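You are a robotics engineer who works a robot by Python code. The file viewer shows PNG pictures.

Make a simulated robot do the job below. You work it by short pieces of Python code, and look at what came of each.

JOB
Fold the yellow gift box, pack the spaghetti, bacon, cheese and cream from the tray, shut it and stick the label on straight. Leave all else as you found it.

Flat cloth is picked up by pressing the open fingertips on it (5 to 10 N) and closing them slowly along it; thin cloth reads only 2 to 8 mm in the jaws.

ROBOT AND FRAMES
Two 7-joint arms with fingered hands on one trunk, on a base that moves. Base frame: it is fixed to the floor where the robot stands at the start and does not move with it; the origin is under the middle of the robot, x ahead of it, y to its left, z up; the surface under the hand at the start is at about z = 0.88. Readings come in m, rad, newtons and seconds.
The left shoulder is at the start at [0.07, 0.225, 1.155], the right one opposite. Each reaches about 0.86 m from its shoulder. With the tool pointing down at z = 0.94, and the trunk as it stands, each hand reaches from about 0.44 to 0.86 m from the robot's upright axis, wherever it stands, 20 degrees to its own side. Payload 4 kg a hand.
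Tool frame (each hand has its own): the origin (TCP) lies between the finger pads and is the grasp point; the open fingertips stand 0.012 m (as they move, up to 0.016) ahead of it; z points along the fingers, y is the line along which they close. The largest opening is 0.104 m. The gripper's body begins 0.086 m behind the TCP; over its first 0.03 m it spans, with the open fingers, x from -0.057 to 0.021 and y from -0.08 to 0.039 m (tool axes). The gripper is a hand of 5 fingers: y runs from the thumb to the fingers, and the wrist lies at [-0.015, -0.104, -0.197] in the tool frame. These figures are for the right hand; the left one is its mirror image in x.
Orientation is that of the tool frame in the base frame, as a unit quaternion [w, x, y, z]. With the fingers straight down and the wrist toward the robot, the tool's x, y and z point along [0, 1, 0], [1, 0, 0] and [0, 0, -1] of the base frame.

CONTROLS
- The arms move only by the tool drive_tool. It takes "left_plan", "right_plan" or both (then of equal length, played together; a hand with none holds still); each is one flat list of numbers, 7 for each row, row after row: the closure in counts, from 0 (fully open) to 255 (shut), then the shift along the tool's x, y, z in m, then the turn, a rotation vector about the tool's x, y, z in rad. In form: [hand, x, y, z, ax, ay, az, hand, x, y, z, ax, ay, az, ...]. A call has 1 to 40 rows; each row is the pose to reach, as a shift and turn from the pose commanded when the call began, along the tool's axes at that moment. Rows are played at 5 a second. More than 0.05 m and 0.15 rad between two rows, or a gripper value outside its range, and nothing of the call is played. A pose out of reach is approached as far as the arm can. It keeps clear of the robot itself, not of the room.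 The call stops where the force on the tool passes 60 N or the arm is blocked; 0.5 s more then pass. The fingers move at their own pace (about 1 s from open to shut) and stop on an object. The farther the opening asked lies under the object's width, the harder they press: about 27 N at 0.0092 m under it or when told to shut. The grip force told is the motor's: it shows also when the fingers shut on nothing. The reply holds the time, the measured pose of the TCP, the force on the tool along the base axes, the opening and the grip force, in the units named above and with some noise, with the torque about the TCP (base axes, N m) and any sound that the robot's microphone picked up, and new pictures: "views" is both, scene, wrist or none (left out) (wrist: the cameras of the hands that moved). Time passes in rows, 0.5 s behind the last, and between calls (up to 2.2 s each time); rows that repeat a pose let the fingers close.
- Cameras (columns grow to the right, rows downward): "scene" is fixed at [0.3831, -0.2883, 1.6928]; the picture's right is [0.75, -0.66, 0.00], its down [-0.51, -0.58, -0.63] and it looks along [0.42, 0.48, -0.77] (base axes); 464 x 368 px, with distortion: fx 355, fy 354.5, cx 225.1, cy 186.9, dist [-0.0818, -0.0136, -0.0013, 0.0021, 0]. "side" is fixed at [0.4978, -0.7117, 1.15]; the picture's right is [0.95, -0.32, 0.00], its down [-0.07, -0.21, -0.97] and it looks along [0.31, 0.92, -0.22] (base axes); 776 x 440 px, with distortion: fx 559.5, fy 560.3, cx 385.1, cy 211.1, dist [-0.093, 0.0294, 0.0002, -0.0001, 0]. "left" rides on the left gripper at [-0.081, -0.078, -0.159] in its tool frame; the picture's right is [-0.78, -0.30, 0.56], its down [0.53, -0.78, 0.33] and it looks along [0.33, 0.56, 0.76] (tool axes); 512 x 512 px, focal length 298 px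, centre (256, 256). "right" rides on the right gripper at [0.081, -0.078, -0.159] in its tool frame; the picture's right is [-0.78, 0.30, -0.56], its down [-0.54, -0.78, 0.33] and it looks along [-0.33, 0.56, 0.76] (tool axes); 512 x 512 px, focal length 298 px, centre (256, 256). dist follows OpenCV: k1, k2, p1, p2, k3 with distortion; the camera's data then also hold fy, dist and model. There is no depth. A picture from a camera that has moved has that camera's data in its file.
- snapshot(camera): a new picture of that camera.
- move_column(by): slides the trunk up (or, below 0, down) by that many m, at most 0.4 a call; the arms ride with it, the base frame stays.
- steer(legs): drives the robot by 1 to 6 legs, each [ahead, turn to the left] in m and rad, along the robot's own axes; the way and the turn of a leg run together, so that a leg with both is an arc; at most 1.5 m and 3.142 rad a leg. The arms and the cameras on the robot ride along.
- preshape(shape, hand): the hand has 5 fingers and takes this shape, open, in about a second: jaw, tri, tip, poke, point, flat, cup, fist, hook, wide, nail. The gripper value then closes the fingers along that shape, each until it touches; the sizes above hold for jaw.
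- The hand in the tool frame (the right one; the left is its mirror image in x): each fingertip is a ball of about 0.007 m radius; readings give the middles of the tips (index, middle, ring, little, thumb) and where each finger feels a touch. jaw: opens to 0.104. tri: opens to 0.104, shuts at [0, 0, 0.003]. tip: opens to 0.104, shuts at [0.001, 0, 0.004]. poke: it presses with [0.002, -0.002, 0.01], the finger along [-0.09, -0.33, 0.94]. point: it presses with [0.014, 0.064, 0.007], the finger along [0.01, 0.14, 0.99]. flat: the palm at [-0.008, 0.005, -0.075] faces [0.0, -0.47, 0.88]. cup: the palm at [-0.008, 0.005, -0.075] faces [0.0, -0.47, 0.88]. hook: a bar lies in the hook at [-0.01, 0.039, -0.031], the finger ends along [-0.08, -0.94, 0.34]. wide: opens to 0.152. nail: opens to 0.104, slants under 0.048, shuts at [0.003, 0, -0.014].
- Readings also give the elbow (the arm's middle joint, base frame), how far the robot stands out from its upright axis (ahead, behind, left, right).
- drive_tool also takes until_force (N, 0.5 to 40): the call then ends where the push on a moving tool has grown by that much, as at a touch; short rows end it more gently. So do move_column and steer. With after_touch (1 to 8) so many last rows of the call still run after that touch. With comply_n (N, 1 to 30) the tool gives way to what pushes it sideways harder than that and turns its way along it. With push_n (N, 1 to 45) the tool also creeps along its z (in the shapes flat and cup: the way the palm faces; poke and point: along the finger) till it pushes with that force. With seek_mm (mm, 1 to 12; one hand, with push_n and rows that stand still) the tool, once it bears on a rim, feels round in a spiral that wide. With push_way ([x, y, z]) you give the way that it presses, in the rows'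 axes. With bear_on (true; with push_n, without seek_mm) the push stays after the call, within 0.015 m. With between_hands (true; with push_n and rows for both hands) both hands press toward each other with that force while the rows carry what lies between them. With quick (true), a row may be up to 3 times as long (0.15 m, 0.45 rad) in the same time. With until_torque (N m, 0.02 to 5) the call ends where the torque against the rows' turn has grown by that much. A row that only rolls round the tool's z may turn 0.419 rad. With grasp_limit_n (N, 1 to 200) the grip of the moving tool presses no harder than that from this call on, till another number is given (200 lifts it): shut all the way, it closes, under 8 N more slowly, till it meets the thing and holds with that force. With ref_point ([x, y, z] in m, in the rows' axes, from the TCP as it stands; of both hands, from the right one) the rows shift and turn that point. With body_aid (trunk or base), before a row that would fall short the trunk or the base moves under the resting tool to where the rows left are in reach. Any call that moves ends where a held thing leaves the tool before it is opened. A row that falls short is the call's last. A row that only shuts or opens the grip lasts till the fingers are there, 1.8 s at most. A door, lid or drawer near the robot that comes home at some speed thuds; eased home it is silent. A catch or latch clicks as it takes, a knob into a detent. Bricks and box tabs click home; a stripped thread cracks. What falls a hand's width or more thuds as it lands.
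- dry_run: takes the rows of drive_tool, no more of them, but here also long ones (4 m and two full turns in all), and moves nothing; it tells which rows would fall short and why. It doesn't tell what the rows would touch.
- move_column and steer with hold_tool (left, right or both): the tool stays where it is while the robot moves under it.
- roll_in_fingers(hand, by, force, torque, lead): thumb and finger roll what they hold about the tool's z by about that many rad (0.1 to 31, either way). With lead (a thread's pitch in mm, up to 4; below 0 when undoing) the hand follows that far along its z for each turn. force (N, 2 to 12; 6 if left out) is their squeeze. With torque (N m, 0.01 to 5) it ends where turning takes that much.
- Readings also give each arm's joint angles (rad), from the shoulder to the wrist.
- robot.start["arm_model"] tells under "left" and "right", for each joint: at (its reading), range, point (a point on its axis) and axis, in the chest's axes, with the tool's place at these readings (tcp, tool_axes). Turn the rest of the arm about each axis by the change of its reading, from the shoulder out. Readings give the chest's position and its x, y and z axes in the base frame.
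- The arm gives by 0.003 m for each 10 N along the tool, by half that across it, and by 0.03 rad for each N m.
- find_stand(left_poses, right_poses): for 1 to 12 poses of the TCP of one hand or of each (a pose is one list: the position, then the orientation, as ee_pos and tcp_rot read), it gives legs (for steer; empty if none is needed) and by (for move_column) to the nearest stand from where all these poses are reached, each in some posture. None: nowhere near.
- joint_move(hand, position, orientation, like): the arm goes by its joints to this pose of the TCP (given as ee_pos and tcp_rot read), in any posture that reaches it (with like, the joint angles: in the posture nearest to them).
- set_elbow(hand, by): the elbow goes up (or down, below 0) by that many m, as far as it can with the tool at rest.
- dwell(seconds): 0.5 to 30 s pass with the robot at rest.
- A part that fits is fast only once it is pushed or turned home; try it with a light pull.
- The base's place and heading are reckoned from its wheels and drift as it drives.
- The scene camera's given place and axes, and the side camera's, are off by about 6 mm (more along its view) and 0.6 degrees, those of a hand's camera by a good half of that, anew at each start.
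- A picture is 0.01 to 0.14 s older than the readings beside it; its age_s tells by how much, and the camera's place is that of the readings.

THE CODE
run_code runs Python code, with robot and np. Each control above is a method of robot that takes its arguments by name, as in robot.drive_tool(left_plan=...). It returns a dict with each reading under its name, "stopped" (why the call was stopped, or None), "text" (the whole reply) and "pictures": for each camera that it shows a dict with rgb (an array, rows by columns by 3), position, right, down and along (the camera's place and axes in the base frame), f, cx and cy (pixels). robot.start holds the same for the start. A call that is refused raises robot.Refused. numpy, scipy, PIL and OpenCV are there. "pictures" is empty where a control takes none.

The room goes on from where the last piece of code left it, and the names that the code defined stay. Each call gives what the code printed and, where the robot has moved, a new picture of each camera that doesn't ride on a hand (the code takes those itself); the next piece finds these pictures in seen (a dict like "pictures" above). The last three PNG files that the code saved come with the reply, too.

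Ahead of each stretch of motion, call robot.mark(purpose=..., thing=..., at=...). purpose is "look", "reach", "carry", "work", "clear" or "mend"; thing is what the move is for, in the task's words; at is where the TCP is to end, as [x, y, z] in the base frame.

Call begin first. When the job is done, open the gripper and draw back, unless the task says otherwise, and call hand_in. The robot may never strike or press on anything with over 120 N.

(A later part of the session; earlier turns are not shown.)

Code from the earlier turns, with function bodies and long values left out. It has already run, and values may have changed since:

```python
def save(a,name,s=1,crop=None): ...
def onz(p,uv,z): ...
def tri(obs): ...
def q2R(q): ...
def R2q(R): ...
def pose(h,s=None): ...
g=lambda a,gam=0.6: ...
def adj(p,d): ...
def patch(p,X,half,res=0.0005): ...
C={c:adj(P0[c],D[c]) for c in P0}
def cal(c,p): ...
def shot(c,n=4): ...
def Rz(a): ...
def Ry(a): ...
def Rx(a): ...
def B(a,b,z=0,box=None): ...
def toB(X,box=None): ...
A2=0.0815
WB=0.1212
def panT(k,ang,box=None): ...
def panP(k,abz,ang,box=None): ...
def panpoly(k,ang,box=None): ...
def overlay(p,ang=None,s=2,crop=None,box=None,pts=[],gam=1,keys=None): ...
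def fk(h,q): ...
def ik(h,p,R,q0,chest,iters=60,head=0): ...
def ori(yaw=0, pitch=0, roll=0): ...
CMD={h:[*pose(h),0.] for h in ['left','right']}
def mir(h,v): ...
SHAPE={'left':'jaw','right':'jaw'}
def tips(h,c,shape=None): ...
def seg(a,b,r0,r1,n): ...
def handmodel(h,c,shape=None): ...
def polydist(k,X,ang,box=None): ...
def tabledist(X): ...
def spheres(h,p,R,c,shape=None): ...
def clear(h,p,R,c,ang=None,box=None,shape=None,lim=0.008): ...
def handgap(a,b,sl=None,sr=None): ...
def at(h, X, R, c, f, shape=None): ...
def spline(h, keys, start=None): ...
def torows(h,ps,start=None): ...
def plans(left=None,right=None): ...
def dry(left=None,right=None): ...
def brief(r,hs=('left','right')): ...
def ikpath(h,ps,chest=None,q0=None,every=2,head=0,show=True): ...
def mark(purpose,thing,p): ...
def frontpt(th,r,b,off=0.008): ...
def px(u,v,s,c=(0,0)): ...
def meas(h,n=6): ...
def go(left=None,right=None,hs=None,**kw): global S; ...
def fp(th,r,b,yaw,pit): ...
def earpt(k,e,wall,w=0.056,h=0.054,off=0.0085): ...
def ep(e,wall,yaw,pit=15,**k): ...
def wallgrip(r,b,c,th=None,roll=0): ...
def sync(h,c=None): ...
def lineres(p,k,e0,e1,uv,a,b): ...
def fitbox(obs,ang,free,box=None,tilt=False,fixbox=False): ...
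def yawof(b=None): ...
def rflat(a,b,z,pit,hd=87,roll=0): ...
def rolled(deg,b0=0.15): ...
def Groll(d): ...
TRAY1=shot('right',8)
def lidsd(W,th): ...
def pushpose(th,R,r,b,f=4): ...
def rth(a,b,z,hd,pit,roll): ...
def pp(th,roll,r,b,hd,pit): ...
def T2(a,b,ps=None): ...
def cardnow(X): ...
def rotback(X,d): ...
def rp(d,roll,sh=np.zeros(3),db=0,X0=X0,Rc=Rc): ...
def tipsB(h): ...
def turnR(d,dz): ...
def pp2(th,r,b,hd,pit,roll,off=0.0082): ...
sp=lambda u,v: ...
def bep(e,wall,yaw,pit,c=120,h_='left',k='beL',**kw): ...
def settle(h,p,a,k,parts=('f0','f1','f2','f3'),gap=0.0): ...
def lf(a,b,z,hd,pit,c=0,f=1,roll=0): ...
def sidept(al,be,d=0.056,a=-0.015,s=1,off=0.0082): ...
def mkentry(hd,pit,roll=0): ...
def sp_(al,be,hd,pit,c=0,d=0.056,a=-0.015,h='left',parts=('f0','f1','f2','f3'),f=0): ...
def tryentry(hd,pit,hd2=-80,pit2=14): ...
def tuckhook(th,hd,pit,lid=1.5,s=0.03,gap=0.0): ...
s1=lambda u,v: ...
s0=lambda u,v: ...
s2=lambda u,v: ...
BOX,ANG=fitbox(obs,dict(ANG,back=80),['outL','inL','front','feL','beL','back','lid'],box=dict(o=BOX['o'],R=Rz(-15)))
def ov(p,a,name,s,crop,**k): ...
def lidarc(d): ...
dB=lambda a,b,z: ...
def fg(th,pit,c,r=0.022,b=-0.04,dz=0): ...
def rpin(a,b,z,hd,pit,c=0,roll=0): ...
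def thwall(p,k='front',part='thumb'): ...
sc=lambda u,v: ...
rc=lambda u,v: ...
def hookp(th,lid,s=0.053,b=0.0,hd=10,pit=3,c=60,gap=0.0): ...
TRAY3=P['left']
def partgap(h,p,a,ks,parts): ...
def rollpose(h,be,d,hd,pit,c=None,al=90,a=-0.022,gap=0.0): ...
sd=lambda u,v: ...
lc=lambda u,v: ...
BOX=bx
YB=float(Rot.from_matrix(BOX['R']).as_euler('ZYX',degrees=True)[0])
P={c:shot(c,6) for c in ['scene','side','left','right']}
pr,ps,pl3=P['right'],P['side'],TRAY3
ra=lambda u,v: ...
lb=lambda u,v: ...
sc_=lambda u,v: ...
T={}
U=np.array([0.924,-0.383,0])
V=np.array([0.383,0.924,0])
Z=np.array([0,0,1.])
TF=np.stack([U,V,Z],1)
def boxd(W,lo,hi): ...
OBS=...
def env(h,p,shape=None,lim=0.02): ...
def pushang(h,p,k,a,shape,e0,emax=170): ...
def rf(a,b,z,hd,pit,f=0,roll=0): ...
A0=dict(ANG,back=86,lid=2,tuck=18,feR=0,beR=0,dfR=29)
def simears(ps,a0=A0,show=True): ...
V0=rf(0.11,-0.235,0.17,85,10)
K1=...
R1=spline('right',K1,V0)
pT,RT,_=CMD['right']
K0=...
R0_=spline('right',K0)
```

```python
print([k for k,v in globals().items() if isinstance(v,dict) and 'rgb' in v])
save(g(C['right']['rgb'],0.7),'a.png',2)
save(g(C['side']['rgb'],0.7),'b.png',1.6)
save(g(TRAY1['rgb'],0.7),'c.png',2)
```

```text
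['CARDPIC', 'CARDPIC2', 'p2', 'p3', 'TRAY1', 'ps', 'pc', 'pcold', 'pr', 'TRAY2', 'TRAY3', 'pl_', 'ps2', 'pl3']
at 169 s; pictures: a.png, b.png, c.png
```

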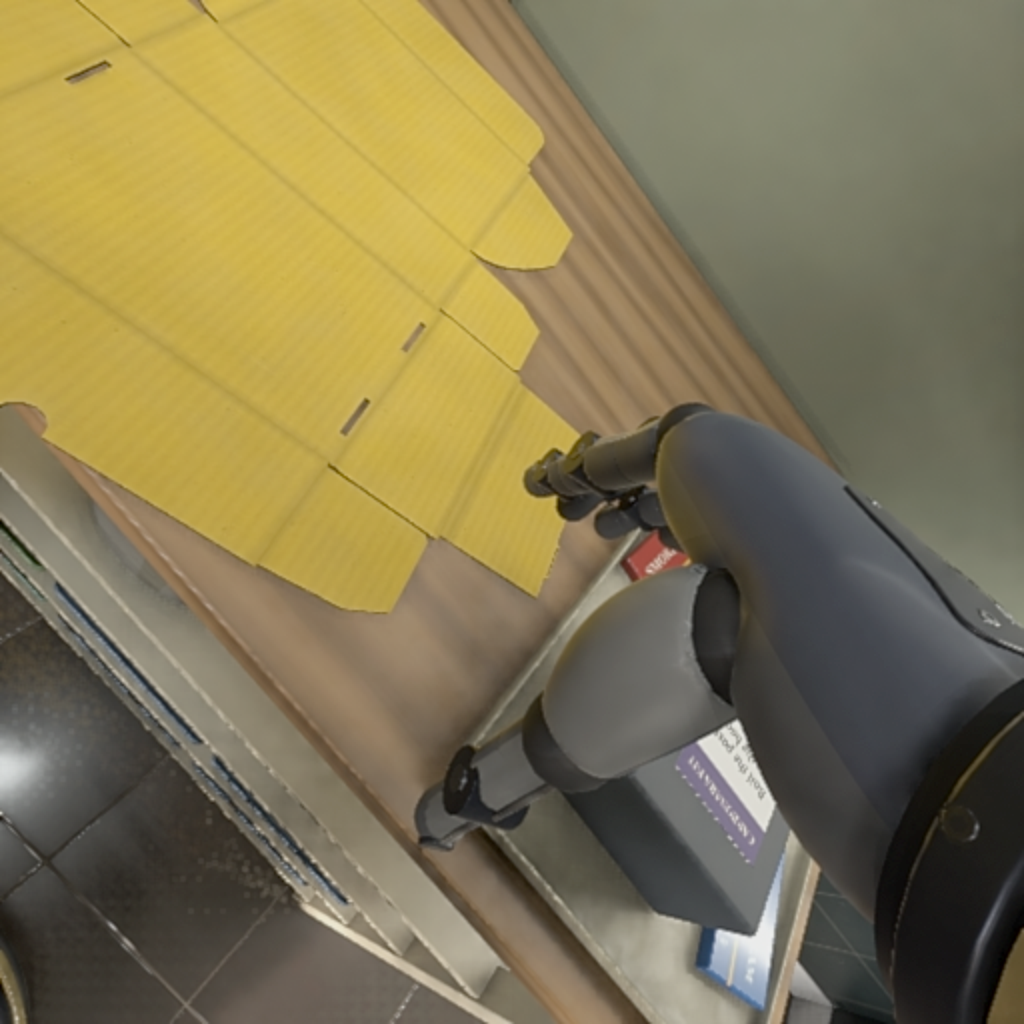

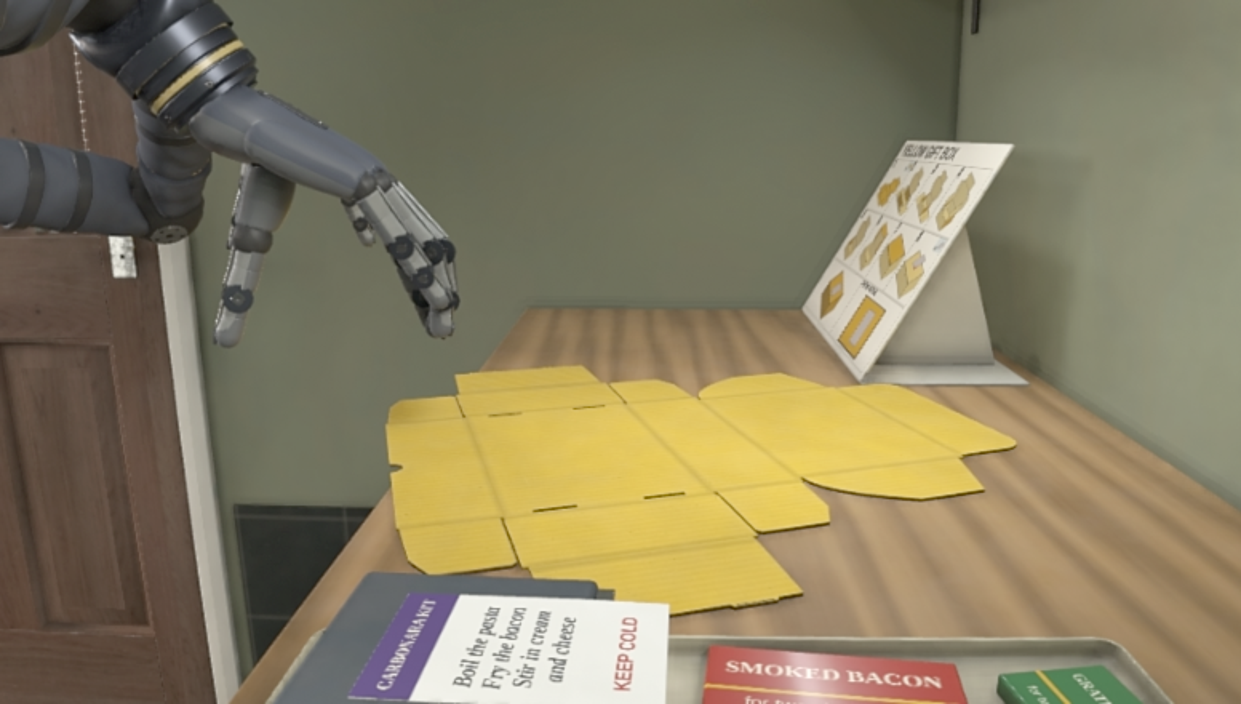

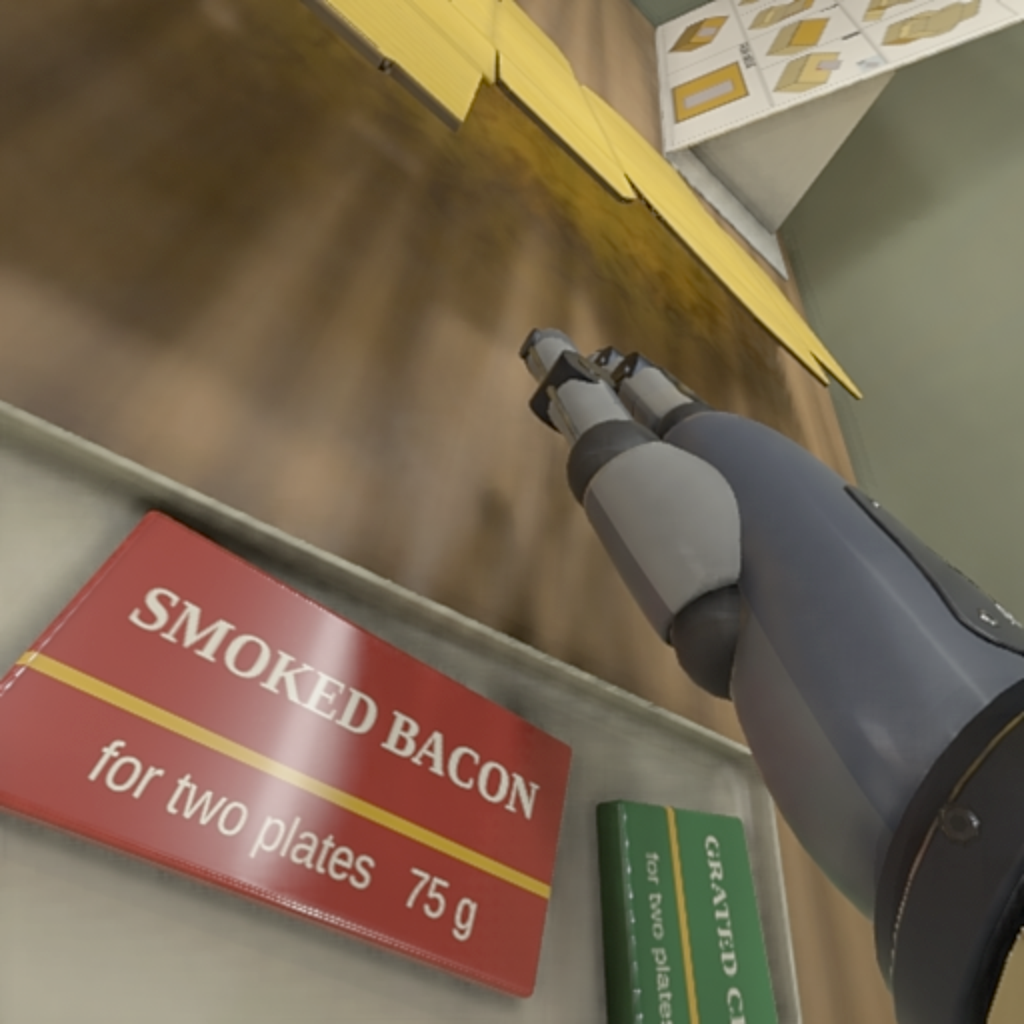

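```python
V0=rf(0.105,-0.235,0.16,86,8)
K0=[(3,(pT+dB(0.03,-0.005,0.024),RT,60)),(4,(B(0.072,-0.11,0.338),ori(YB+36,5),30)),(5,(B(0.09,-0.26,0.275),ori(YB+66,7),0)),(5,V0)]
R0_=spline('right',K0); print(torows('right',R0_)[1])
mark('reach','gift box right back ear',V0[0])
go(right=R0_)
S=robot.preshape(shape='flat',hand='right'); SHAPE['right']='flat'
P={c:shot(c,3) for c in ['scene','side','left','right']}
ov(P['side'],A0,'a.png',3,(220,50,560,400),gam=0.6)
ov(P['scene'],A0,'b.png',4,(130,110,370,368),gam=0.6)
save(np.hstack([overlay(P['left'],A0,1.5,gam=0.6),overlay(P['right'],A0,1.5,gam=0.6)]),'c.png')
```

```text
[0.0402912  0.15375006]
STEP TOO BIG right [0.0402912  0.15375006]
Traceback (most recent call last):
  File "code95", line 6, in <module>
    go(right=R0_)
    ~~^^^^^^^^^^^
  File "code16", line 5, in go
    r=robot.drive_tool(**plans(left,right),**kw); S=r
Refused: row 6 steps farther than a row can; nothing moved
at 169 s; pictures: scene, side
```

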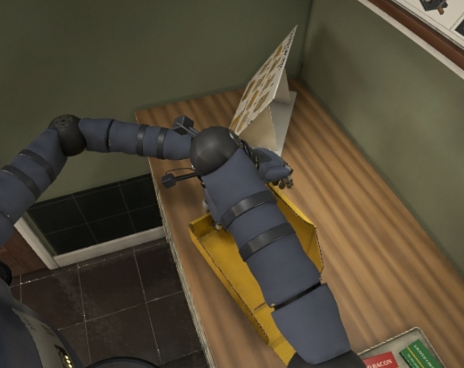

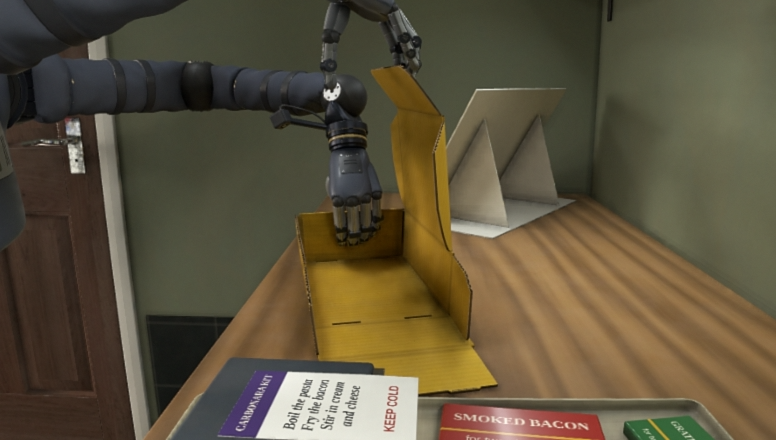

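```python
K0=[(3,(pT+dB(0.03,-0.005,0.024),ori(YB+13,3),60)),(4,(B(0.072,-0.11,0.338),ori(YB+36,5),30)),(5,(B(0.09,-0.26,0.275),ori(YB+66,7),0)),(5,V0)]
R0_=spline('right',K0); print(torows('right',R0_)[1])
mark('reach','gift box right back ear',V0[0])
go(right=R0_)
S=robot.preshape(shape='flat',hand='right'); SHAPE['right']='flat'
P={c:shot(c,3) for c in ['scene','side','left','right']}
ov(P['side'],A0,'a.png',3,(220,50,560,400),gam=0.6)
ov(P['scene'],A0,'b.png',4,(130,110,370,368),gam=0.6)
save(np.hstack([overlay(P['left'],A0,1.5,gam=0.6),overlay(P['right'],A0,1.5,gam=0.6)]),'c.png')
```

```text
[0.0402912  0.12140372]
right err mm [-2.7 -2.   1. ] rad 0.004
time: 172.4
left_ee_pos: [0.7035, 0.104, 0.9157]
left_ft_force: [-2.4, 2.2, 24.8]
left_finger_gap: 0.0094
left_grasp_force: 26.9
left_touch: [[-0.0047, -0.0012, 0.0021], [0.012, 0.0004, 0.0042], [0.0275, -0.001, -0.0004], -, [-0.0001, -0.0105, 0.0007]]
left_joint angles: [1.567, 0.545, -1.646, 1.408, 1.894, -1.225, -0.915]
right_ee_pos: [0.7666, -0.3526, 1.0083]
right_ft_force: [0.7, -0.3, 0.0]
right_finger_gap: 0.1038
right_grasp_force: 0.0
right_joint angles: [1.381, 0.815, -1.0, 0.86, 1.957, -1.623, -1.292]
right joints allow a turn about the tool's z of: [3.84, -0.349]
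robot x, y, heading: [0.1511, 0.0011, -0.002]
chest position: [0.144, 0.0011, 1.158]
at 173 s; pictures: scene, side, a.png, b.png, c.png
```

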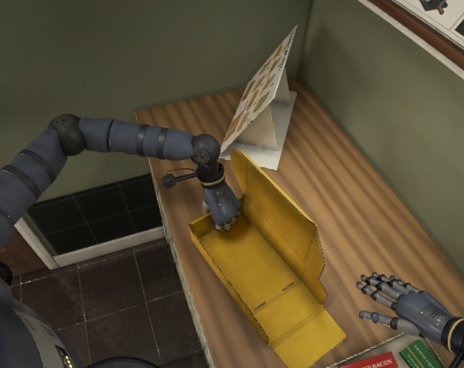

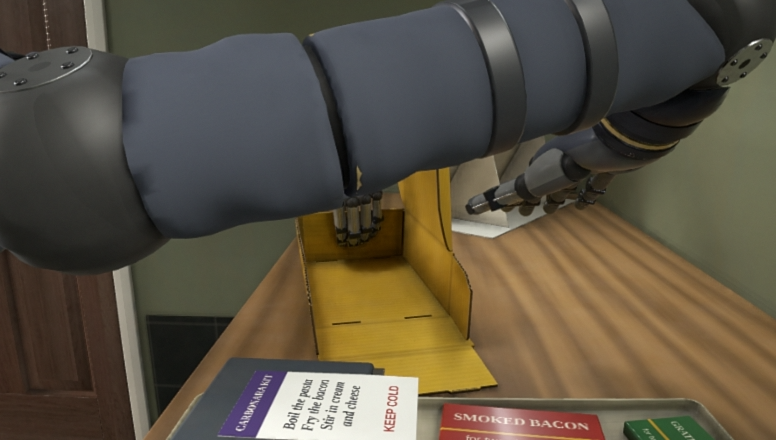

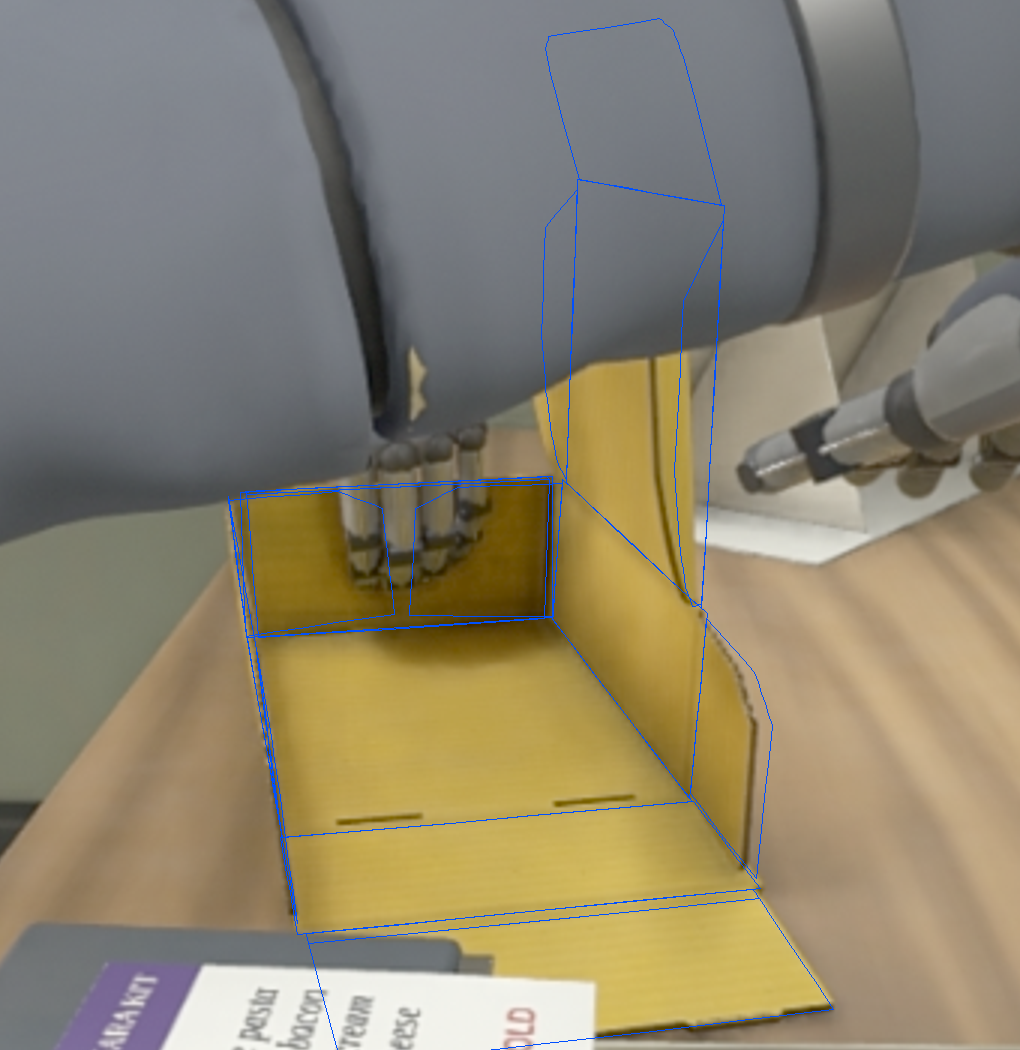

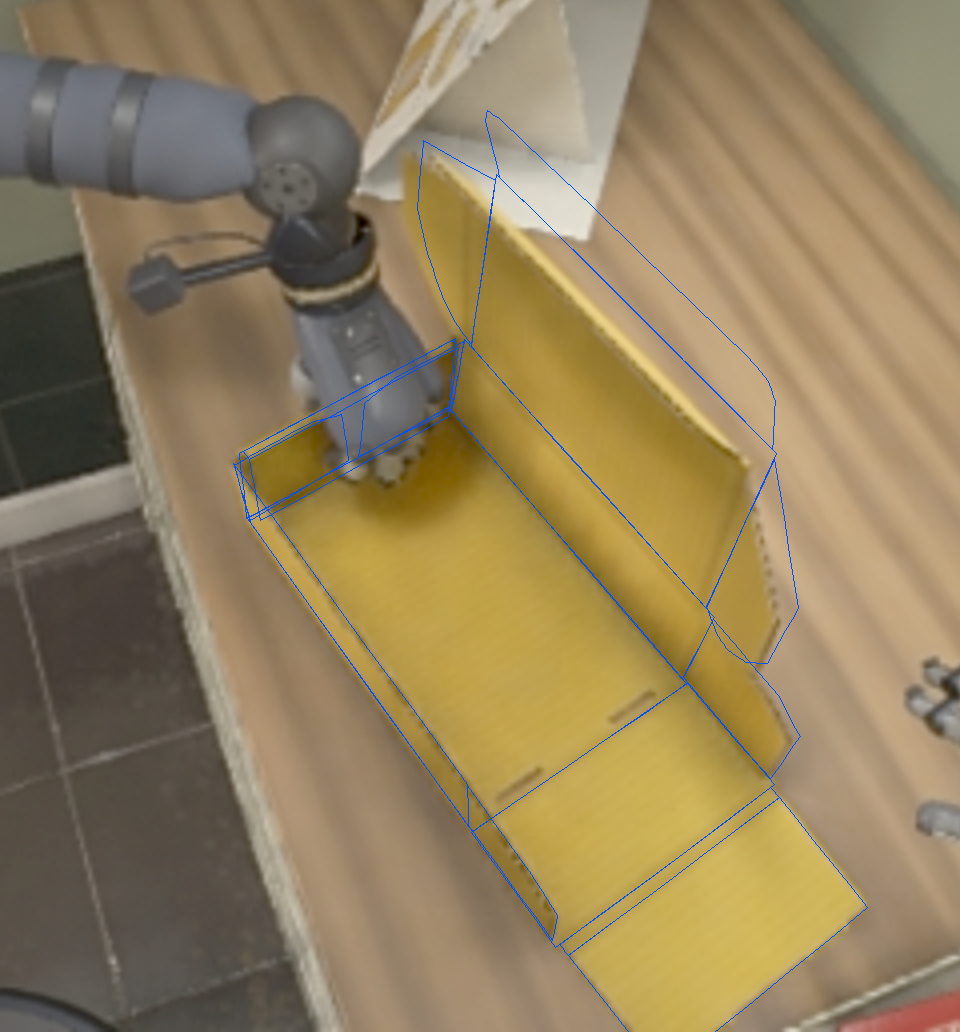

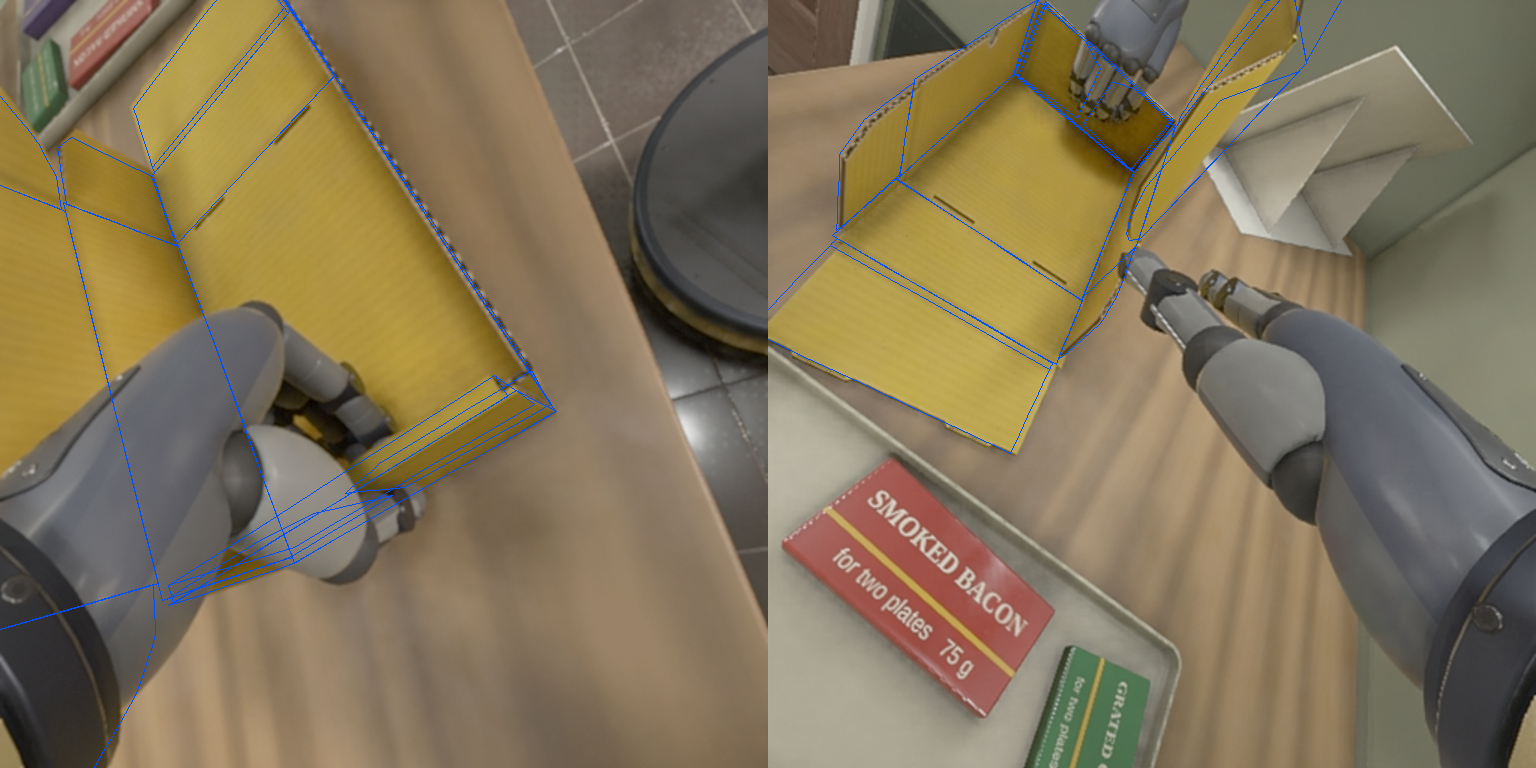

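```python
TRAY4=P['right']; print(S['right_elbow'])
A0=dict(ANG,back=88,lid=4,tuck=35,feR=0,beR=2,dfR=29,front=85)
K1=[(4,rf(0.101,-0.20,0.056,90,12)),(2,rf(0.096,-0.168,0.044,90,13)),(3,rf(0.056,-0.16,0.044,88,13)),(2,rf(0.016,-0.135,0.044,81,13)),(3,rf(0.012,-0.074,0.046,71,12)),
    (3,rf(-0.03,-0.15,0.065,80,10)),(3,rf(-0.115,-0.185,0.09,90,8)),(3,rf(-0.172,-0.172,0.046,92,8)),(3,rf(-0.115,-0.165,0.04,94,9)),(2,rf(-0.068,-0.145,0.041,98,9)),(3,rf(-0.054,-0.082,0.046,106,9)),
    (4,rf(-0.02,-0.20,0.058,98,11))]
R1=spline('right',K1); a1=simears(R1,A0); print(len(R1),torows('right',R1)[1])
q=ikpath('right',R1,every=5)
```

```text
[0.4556, -0.4531, 1.1241]
0 [ 0.105 -0.231  0.139] [(0, None), (2, None)] [] []
1 [ 0.104 -0.223  0.107] [(0, None), (2, None)] [] []
2 [ 0.103 -0.212  0.075] [(0, None), (2, None)] [] []
3 [ 0.101 -0.2    0.056] [(0, None), (2, None)] [] []
4 [ 0.099 -0.183  0.048] [(0, None), (2, None)] [] []
5 [ 0.096 -0.168  0.044] [(0, None), (2, None)] [] []
6 [ 0.089 -0.164  0.044] [(0, None), (4, ('f0', np.float64(0.042), np.float64(0.044)))] [] []
7 [ 0.073 -0.163  0.044] [(0, None), (24, ('f0', np.float64(0.042), np.float64(0.044)))] [] []
8 [ 0.056 -0.16   0.044] [(0, None), (46, ('f0', np.float64(0.046), np.float64(0.043)))] [] []
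9 [ 0.033 -0.15   0.044] [(0, None), (68, ('f0', np.float64(0.058), np.float64(0.042)))] [] []
10 [ 0.016 -0.135  0.044] [(0, None), (92, ('f1', np.float64(0.045), np.float64(0.04)))] [] []
11 [ 0.015 -0.112  0.044] [(0, None), (118, ('f1', np.float64(0.048), np.float64(0.04)))] [] []
12 [ 0.015 -0.086  0.045] [(0, None), (140, ('f2', np.float64(0.034), np.float64(0.037)))] ['back-f3 8'] []
13 [ 0.012 -0.074  0.046] [(0, None), (146, ('f2', np.float64(0.043), np.float64(0.039)))] [] []
14 [ 0.003 -0.091  0.05 ] [(0, None), (128, None)] [] []
15 [-0.011 -0.124  0.057] [(0, None), (100, None)] [] []
16 [-0.03  -0.15   0.065] [(0, None), (78, None)] [] []
17 [-0.056 -0.165  0.075] [(0, None), (78, None)] [] []
18 [-0.088 -0.178  0.085] [(0, None), (78, None)] [] []
19 [-0.115 -0.185  0.09 ] [(0, None), (78, None)] [] []
20 [-0.139 -0.183  0.08 ] [(0, None), (78, None)] [] []
21 [-0.162 -0.176  0.059] [(0, None), (78, None)] [] []
22 [-0.172 -0.172  0.046] [(0, None), (78, None)] [] ['disp-thumb 14']
23 [-0.163 -0.171  0.043] [(0, None), (78, None)] [] ['disp-thumb 15']
24 [-0.14  -0.168  0.041] [(0, None), (78, None)] [] ['disp-palm 17']
25 [-0.115 -0.165  0.04 ] [(36, ('f3', np.float64(0.071), np.float64(0.041))), (78, None)] [] ['disp-wrist 18']
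26 [-0.089 -0.157  0.04 ] [(57, ('f2', np.float64(0.051), np.float64(0.031))), (78, None)] [] []
27 [-0.068 -0.145  0.041] [(86, ('f1', np.float64(0.036), np.float64(0.035))), (78, None)] [] []
28 [-0.06  -0.124  0.042] [(116, ('f1', np.float64(0.044), np.float64(0.036))), (88, ('f3', np.float64(0.077), np.float64(0.044)))] [] []
29 [-0.056 -0.096  0.044] [(144, ('f0', np.float64(0.038), np.float64(0.042))), (112, ('f3', np.float64(0.074), np.float64(0.046)))] [] []
30 [-0.054 -0.082  0.046] [(152, ('f0', np.float64(0.049), np.float64(0.043))), (124, ('f3', np.float64(0.078), np.float64(0.048)))] [] []
31 [-0.048 -0.097  0.049] [(134, None), (114, None)] [] []
32 [-0.038 -0.132  0.052] [(100, None), (94, None)] [] []
33 [-0.027 -0.172  0.056] [(81, None), (78, None)] [] []
34 [-0.02  -0.2    0.058] [(81, None), (78, None)] [] []
35 [0.04107053 0.07183647]
0 [ 1.35  0.78 -0.99  0.8   1.95 -1.61 -1.35] e0 a0 elb [ 0.46 -0.44  1.11]
5 [ 1.14  0.68 -0.95  0.82  1.97 -1.45 -1.46] e0 a0 elb [ 0.46 -0.42  1.06]
10 [ 0.88  0.99 -0.9   1.55  1.93 -1.08 -1.02] e0 a0 elb [ 0.37 -0.49  1.04]
15 [ 0.86  1.09 -0.91  1.79  1.82 -0.99 -0.77] e0 a0 elb [ 0.35 -0.51  1.06]
20 [ 0.72  1.41 -0.81  2.02  2.1  -1.1  -1.07] e0 a0 elb [ 0.27 -0.55  1.12]
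25 [ 0.7   1.23 -0.83  1.87  2.01 -1.14 -1.13] e0 a0 elb [ 0.3  -0.53  1.07]
30 [ 0.96  0.78 -0.9   1.49  1.87 -1.42 -1.19] e0 a0 elb [ 0.42 -0.44  1.03]
34 [ 0.91  0.97 -0.8   1.35  2.   -1.49 -1.35] e0 a0 elb [ 0.38 -0.49  1.05]
at 173 s; pictures: none, as the robot has not moved
```

```python
K1=[(4,rf(0.101,-0.20,0.056,90,11)),(2,rf(0.096,-0.168,0.044,90,12)),(3,rf(0.056,-0.16,0.044,88,12)),(2,rf(0.016,-0.135,0.044,81,12)),(3,rf(0.012,-0.074,0.046,71,11)),
    (3,rf(-0.03,-0.15,0.065,80,7)),(3,rf(-0.115,-0.183,0.09,90,3)),(3,rf(-0.172,-0.17,0.046,92,1)),(3,rf(-0.115,-0.164,0.04,94,2)),(2,rf(-0.068,-0.145,0.041,98,4)),(3,rf(-0.055,-0.084,0.046,104,6)),
    (4,rf(-0.012,-0.20,0.056,99,7)),(4,rf(0.018,-0.312,0.04,94,7))]
R1=spline('right',K1); print(len(R1),torows('right',R1)[1])
a1=simears(R1,A0,show=False); print({k:a1[k] for k in ('feR','beR')},[ (i,env('right',p,lim=0.022)) for i,p in enumerate(R1) if env('right',p,lim=0.022)])
r=robot.dry_run(**plans(right=R1)); print(r['text'][:300])
```

```text
39 [0.0402454  0.07197171]
{'feR': np.float64(81.0), 'beR': np.float64(78.5)} [(37, ['label-thumb 18', 'tray-f0 19']), (38, ['disp-thumb 21', 'label-thumb 15', 'tray-f2 8'])]
every row is in reach
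right fingertips at the last pose, as now bent (base frame): [[0.678, -0.325, 0.92], [0.7, -0.317, 0.915], [0.722, -0.326, 0.919], [0.741, -0.352, 0.927], [0.641, -0.366, 0.939]]
at 173 s; pictures: scene, side
```

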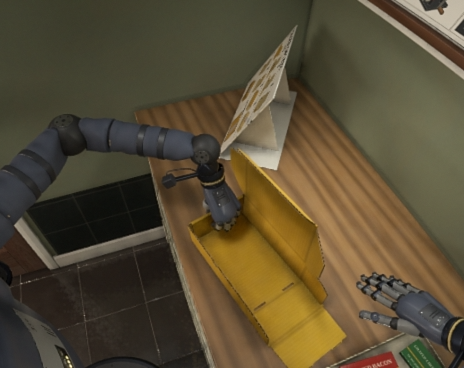

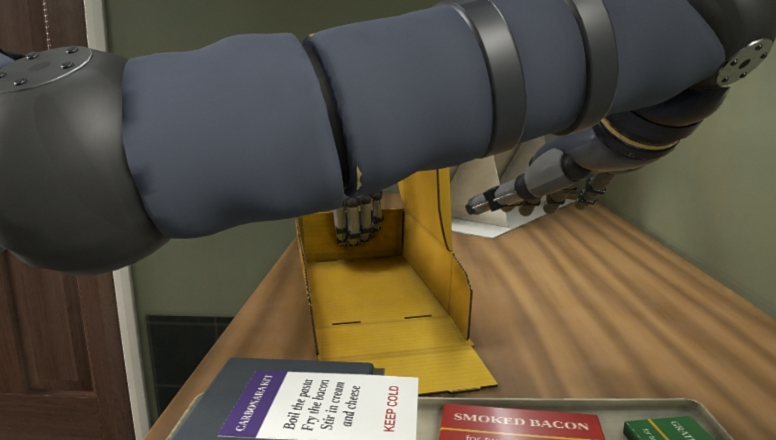

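```python
K1[-2:]=[(4,rf(0.002,-0.20,0.056,99,7)),(4,rf(0.03,-0.312,0.042,95,7))]
R1=spline('right',K1); print(torows('right',R1)[1],[ (i,env('right',p,lim=0.026)) for i,p in enumerate(R1) if env('right',p,lim=0.026)])
mark('work','gift box right ears',R1[-1][0])
r=go(right=R1)
ANG.update(A0); ANG.update(feR=80,beR=78)
P={c:shot(c,3) for c in ['scene','side','left','right']}
ov(P['scene'],ANG,'b.png',4,(150,130,400,368),gam=0.6)
save(np.hstack([overlay(P['left'],ANG,1.5,gam=0.6),overlay(P['right'],ANG,1.5,gam=0.6)]),'c.png')
```

```text
[0.04148432 0.07197168] [(37, ['tray-f0 22']), (38, ['tray-f2 12'])]
right err mm [-0.9  2.1 -0.4] rad 0.008
time: 182.2
left_ee_pos: [0.7042, 0.104, 0.9155]
left_ft_force: [-2.0, 1.0, 24.1]
left_finger_gap: 0.0094
left_grasp_force: 27.2
left_touch: [[-0.0035, -0.0006, 0.0021], [0.0123, 0.0006, 0.0039], [0.0267, -0.0007, 0.0002], -, [0.0, -0.0108, 0.0003]]
left_joint angles: [1.567, 0.543, -1.646, 1.407, 1.894, -1.225, -0.915]
right_ee_pos: [0.6982, -0.4158, 0.8905]
right_ft_force: [-0.4, -0.8, 0.5]
right_finger_gap: 0.0959
right_grasp_force: 0.0
right_joint angles: [1.127, 0.958, -1.0, 0.897, 2.023, -1.634, -1.637]
right joints allow a turn about the tool's z of: [4.538, -0.698]
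robot x, y, heading: [0.1511, 0.0011, -0.002]
chest position: [0.1455, -0.0007, 1.1579]
at 182 s; pictures: scene, side, b.png, c.png
```

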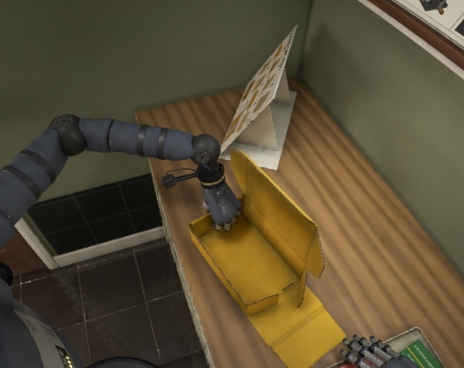

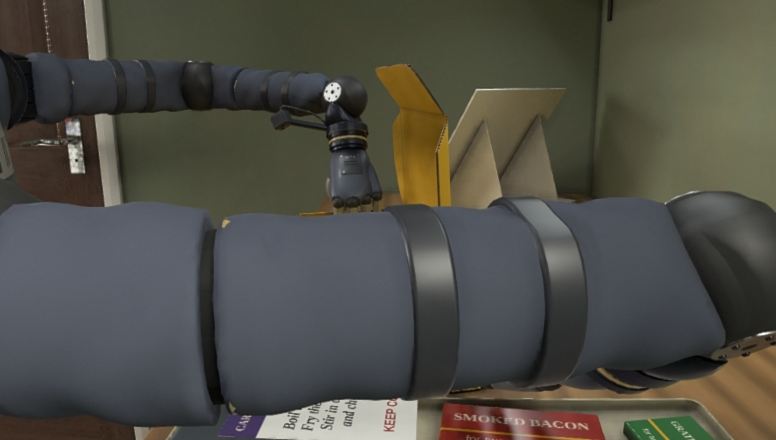

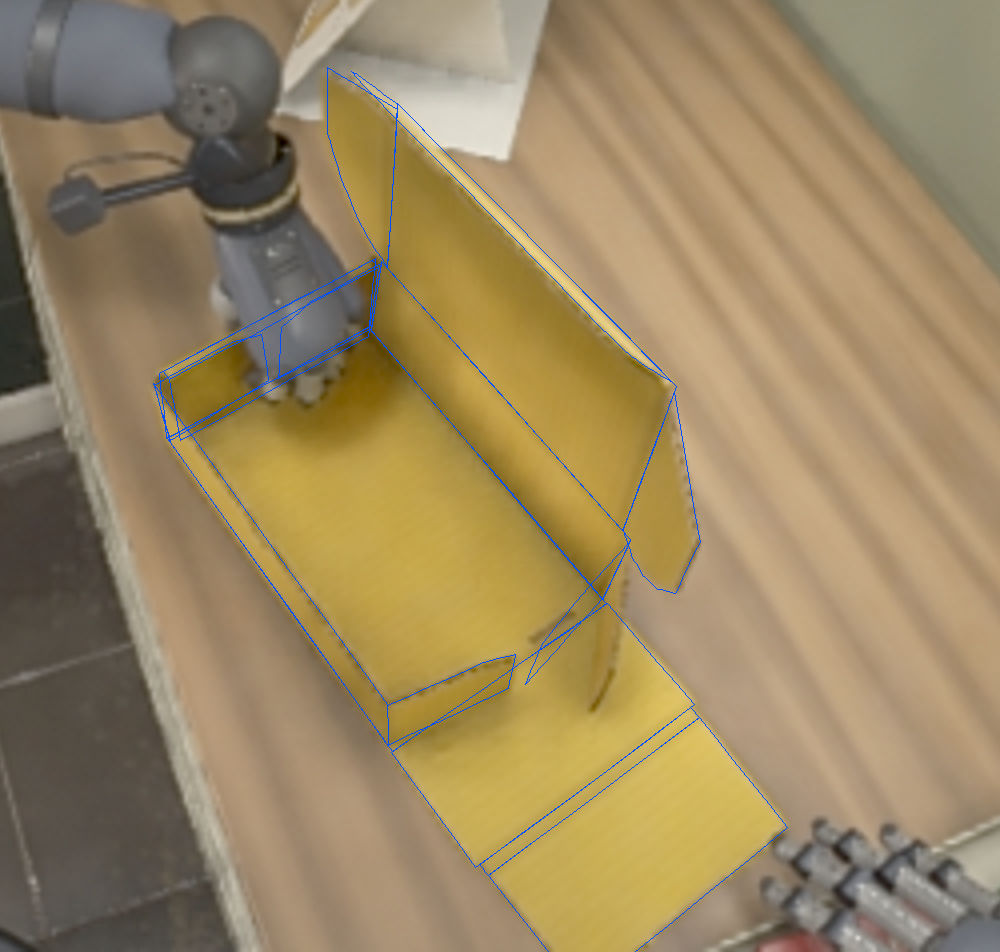

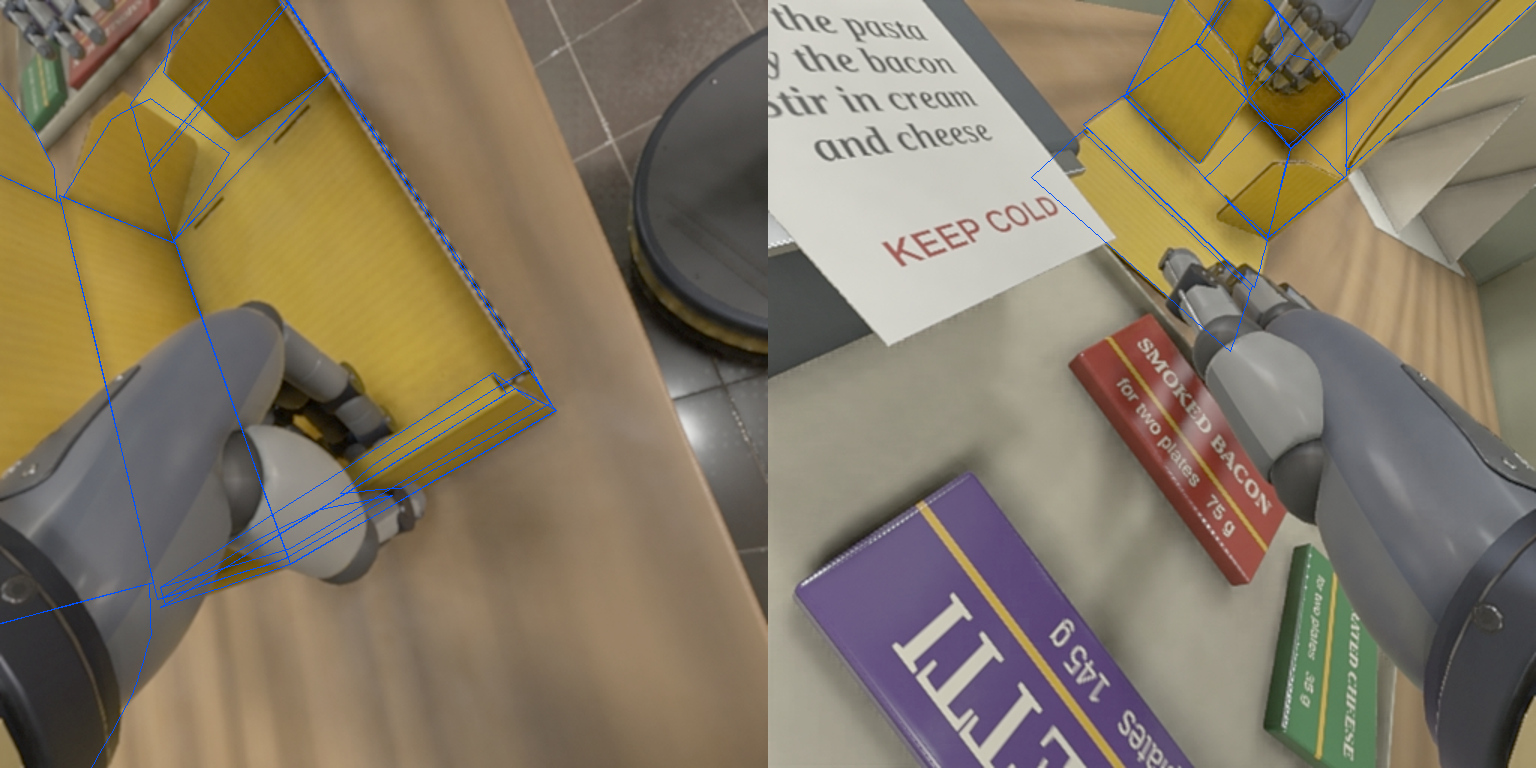

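```python
TRAY5=P['right']
sc=lambda u,v:px(u,v,4,(150,130)); rc=lambda u,v:px(u-768,v,1.5,(0,0))
bx,an=fitbox([(P['scene'],'beR',(0.1415,-0.199),sc(592,710)),(P['right'],'beR',(0.1415,-0.199),rc(1229,199)),(P['right'],'beR',(0.0835,-0.199),rc(1217,218)),(P['scene'],'feR',(-0.1415,-0.199),sc(516,657))],ANG,['beR','feR'],fixbox=True)
ANG.update(an)
K1=[(4,rf(0.034,-0.195,0.046,90,9)),(2,rf(0.02,-0.14,0.046,84,10)),(3,rf(0.013,-0.074,0.048,74,10)),(3,rf(0.006,-0.16,0.052,80,9)),(5,rf(0.03,-0.312,0.042,95,7))]
R1=spline('right',K1); a1=simears(R1,ANG); print(torows('right',R1)[1])
```

```text
o [0.7034, -0.0141, 0.882] zyx [-7.44, 0.0, 0.0] {'beR': 41.7, 'feR': 78.2} res [7.9, -7.5, 31.6, -22.1, -1.3, 2.7, 0.2, -0.1]
0 [ 0.032 -0.294  0.043] [(6, None), (6, None)] [] []
1 [ 0.033 -0.263  0.044] [(6, None), (6, None)] [] []
2 [ 0.034 -0.228  0.045] [(6, None), (6, None)] [] []
3 [ 0.034 -0.195  0.046] [(6, None), (12, ('f2', np.float64(0.076), np.float64(0.04)))] [] []
4 [ 0.028 -0.167  0.046] [(6, None), (58, ('f0', np.float64(0.071), np.float64(0.044)))] [] []
5 [ 0.02  -0.14   0.046] [(6, None), (87, ('f1', np.float64(0.042), np.float64(0.042)))] [] []
6 [ 0.017 -0.112  0.046] [(6, None), (121, ('f1', np.float64(0.046), np.float64(0.042)))] [] []
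7 [ 0.015 -0.085  0.047] [(6, None), (144, ('f2', np.float64(0.034), np.float64(0.04)))] ['back-f3 4', 'dfR-f3 7'] []
8 [ 0.013 -0.074  0.048] [(6, None), (148, ('f2', np.float64(0.044), np.float64(0.041)))] ['back-f3 8', 'dfR-f3 7'] []
9 [ 0.01 -0.09  0.05] [(6, None), (133, None)] [] []
10 [ 0.007 -0.125  0.051] [(6, None), (102, None)] [] []
11 [ 0.006 -0.16   0.052] [(6, None), (79, None)] [] []
12 [ 0.008 -0.193  0.051] [(6, None), (79, None)] [] []
13 [ 0.013 -0.23   0.049] [(6, None), (79, None)] [] []
14 [ 0.02  -0.265  0.046] [(6, None), (79, None)] [] []
15 [ 0.026 -0.295  0.044] [(6, None), (79, None)] [] []
16 [ 0.03  -0.312  0.042] [(6, None), (79, None)] [] ['tray-f2 12']
[0.0385194  0.07182876]
at 182 s; pictures: none, as the robot has not moved
```

```python
bx,an=fitbox([(P['scene'],'beR',(0.0835,-0.199),sc(592,710)),(P['right'],'beR',(0.1415,-0.199),rc(1275,163)),(P['right'],'beR',(0.0835,-0.199),rc(1217,218))],ANG,['beR'],fixbox=True)
ANG.update(an)
def simears(ps,a0,show=True):
    a=dict(a0); mx={k:2*(a0[k]-5) for k in ('feR','beR')}
    for i,p in enumerate(ps):
        o=[]
        for k in mx:
            rest=min(a[k],0.5*mx[k]+5); e=a[k]
            W,r,nm=spheres('right',*p,'flat')
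            while e-1.5>=rest and (polydist(k,W,dict(a,**{k:e-1.5}))-r).min()>=0: e-=1.5
            e,inf=pushang('right',p,k,a,'flat',e); a[k]=e; mx[k]=max(mx[k],e); o.append((round(e),inf and (inf[0],float(inf[1]),float(inf[2]))))
        cl=[c for c in clear('right',*p,a,shape='flat',lim=0.008) if not c.startswith(('feR','beR'))]
        if show: print(i,np.round(toB(p[0]+p[1]@tips('right',0,'flat')[0]),3),o,cl,env('right',p,'flat'))
    return a
K1=[(4,rf(0.056,-0.205,0.046,90,9)),(2,rf(0.036,-0.158,0.046,88,10)),(1,rf(0.02,-0.135,0.046,84,10)),(3,rf(0.014,-0.076,0.046,75,10)),(3,rf(0.009,-0.16,0.05,80,9)),(5,rf(0.03,-0.312,0.042,95,7))]
R1=spline('right',K1); a1=simears(R1,ANG); print(torows('right',R1)[1])
```

```text
o [0.7034, -0.0141, 0.882] zyx [-7.44, 0.0, 0.0] {'beR': 43.8} res [1.1, 2.1, -0.2, -0.4, -2.2, 0.6]
0 [ 0.037 -0.295  0.043] [(78, None), (44, None)] [] []
1 [ 0.046 -0.267  0.044] [(78, None), (44, None)] [] []
2 [ 0.054 -0.234  0.045] [(78, None), (44, None)] [] []
3 [ 0.056 -0.205  0.046] [(78, None), (44, None)] [] []
4 [ 0.049 -0.181  0.046] [(78, None), (44, None)] [] []
5 [ 0.036 -0.158  0.046] [(78, None), (60, ('f0', 0.059, 0.044))] [] []
6 [ 0.02  -0.135  0.046] [(78, None), (93, ('f1', 0.041, 0.042))] [] []
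7 [ 0.017 -0.11   0.046] [(78, None), (122, ('f1', 0.047, 0.042))] [] []
8 [ 0.016 -0.086  0.046] [(99, ('thumb', 0.058, 0.058)), (144, ('f2', 0.034, 0.039))] ['back-f3 3', 'dfR-f3 7'] []
9 [ 0.014 -0.076  0.046] [(111, ('thumb', 0.057, 0.058)), (149, ('f2', 0.042, 0.039))] ['back-f3 6', 'dfR-f3 7'] []
10 [ 0.011 -0.092  0.047] [(95, None), (134, None)] [] []
11 [ 0.009 -0.125  0.049] [(78, None), (101, None)] [] []
12 [ 0.009 -0.16   0.05 ] [(78, None), (80, None)] [] []
13 [ 0.011 -0.193  0.049] [(78, None), (80, None)] [] []
14 [ 0.016 -0.229  0.047] [(78, None), (80, None)] [] []
15 [ 0.021 -0.265  0.045] [(78, None), (80, None)] [] []
16 [ 0.026 -0.294  0.043] [(78, None), (80, None)] [] []
17 [ 0.03  -0.312  0.042] [(78, None), (80, None)] [] ['tray-f2 12']
[0.03825496 0.06981317]
at 182 s; pictures: none, as the robot has not moved
```

```python
LH0=(pose('left')[0].copy(),CMD['left'][1].copy(),CMD['left'][0]-pose('left')[0])
def ltilt(rho,extra=0.0,dp=0.0,dz=0.0):
    Q=BOX['R']@Rx(-rho)@BOX['R'].T; pv=B(0,0.125,-0.001); Q2=BOX['R']@Rx(-dp)@BOX['R'].T
    return (pv+Q@(LH0[0]-pv)+LH0[2]+dB(0,extra,dz),Q2@Q@LH0[1],255)
print(np.round(toB(ltilt(10)[0])-toB(CMD['left'][0]),4),np.round(BOX['R'].T@ltilt(10)[1][:,2],3),np.round(BOX['R'].T@CMD['left'][1][:,2],3))
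Lp=[CMD['left']]*17+spline('left',[(5,ltilt(10,0.002,0,0.003))])
mark('mend','gift box right back ear',R1[-1][0])
r=go(Lp,R1)
ANG.update(feR=78,beR=78)
def tiltbox(rho):
    Q=BOX['R']@Rx(-rho)@BOX['R'].T; pv=B(0,0.125,-0.001); return dict(o=pv+Q@(BOX['o']-pv),R=Q@BOX['R'])
P={c:shot(c,3) for c in ['scene','side','left','right']}
ov(P['scene'],ANG,'b.png',4,(150,130,400,368),gam=0.6,box=tiltbox(10))
save(np.hstack([overlay(P['left'],ANG,1.5,gam=0.6,box=tiltbox(10)),overlay(P['right'],ANG,1.5,gam=0.6,box=tiltbox(10))]),'c.png')
```

```text
[0.     0.0061 0.0008] [ 0.003  0.07  -0.998] [ 0.003  0.242 -0.97 ]
left err mm [-0.2 -3.5 12.7] rad 0.017
right err mm [-1.8  1.6 -2.2] rad 0.005
time: 187.8
left_ee_pos: [0.7056, 0.1103, 0.9171]
left_ft_force: [0.0, -3.6, 17.4]
left_finger_gap: 0.0095
left_grasp_force: 27.4
left_touch: [[-0.0033, 0.0031, 0.0024], [0.0114, 0.0019, 0.0017], [0.0261, -0.0001, -0.0001], -, [-0.0006, -0.0068, 0.0004]]
left_joint angles: [1.491, 0.63, -1.557, 1.403, 2.0, -1.187, -1.044]
right_ee_pos: [0.6973, -0.4163, 0.8887]
right_ft_force: [-0.3, -0.2, 0.2]
right_finger_gap: 0.0959
right_grasp_force: 0.1
right_joint angles: [1.138, 0.977, -1.042, 0.918, 2.054, -1.611, -1.639]
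left joints allow a turn about the tool's z of: [2.094, -3.665]
right joints allow a turn about the tool's z of: [4.538, -1.222]
robot x, y, heading: [0.1511, 0.0011, -0.002]
chest position: [0.1462, -0.0018, 1.1567]
at 188 s; pictures: scene, side, b.png, c.png
```

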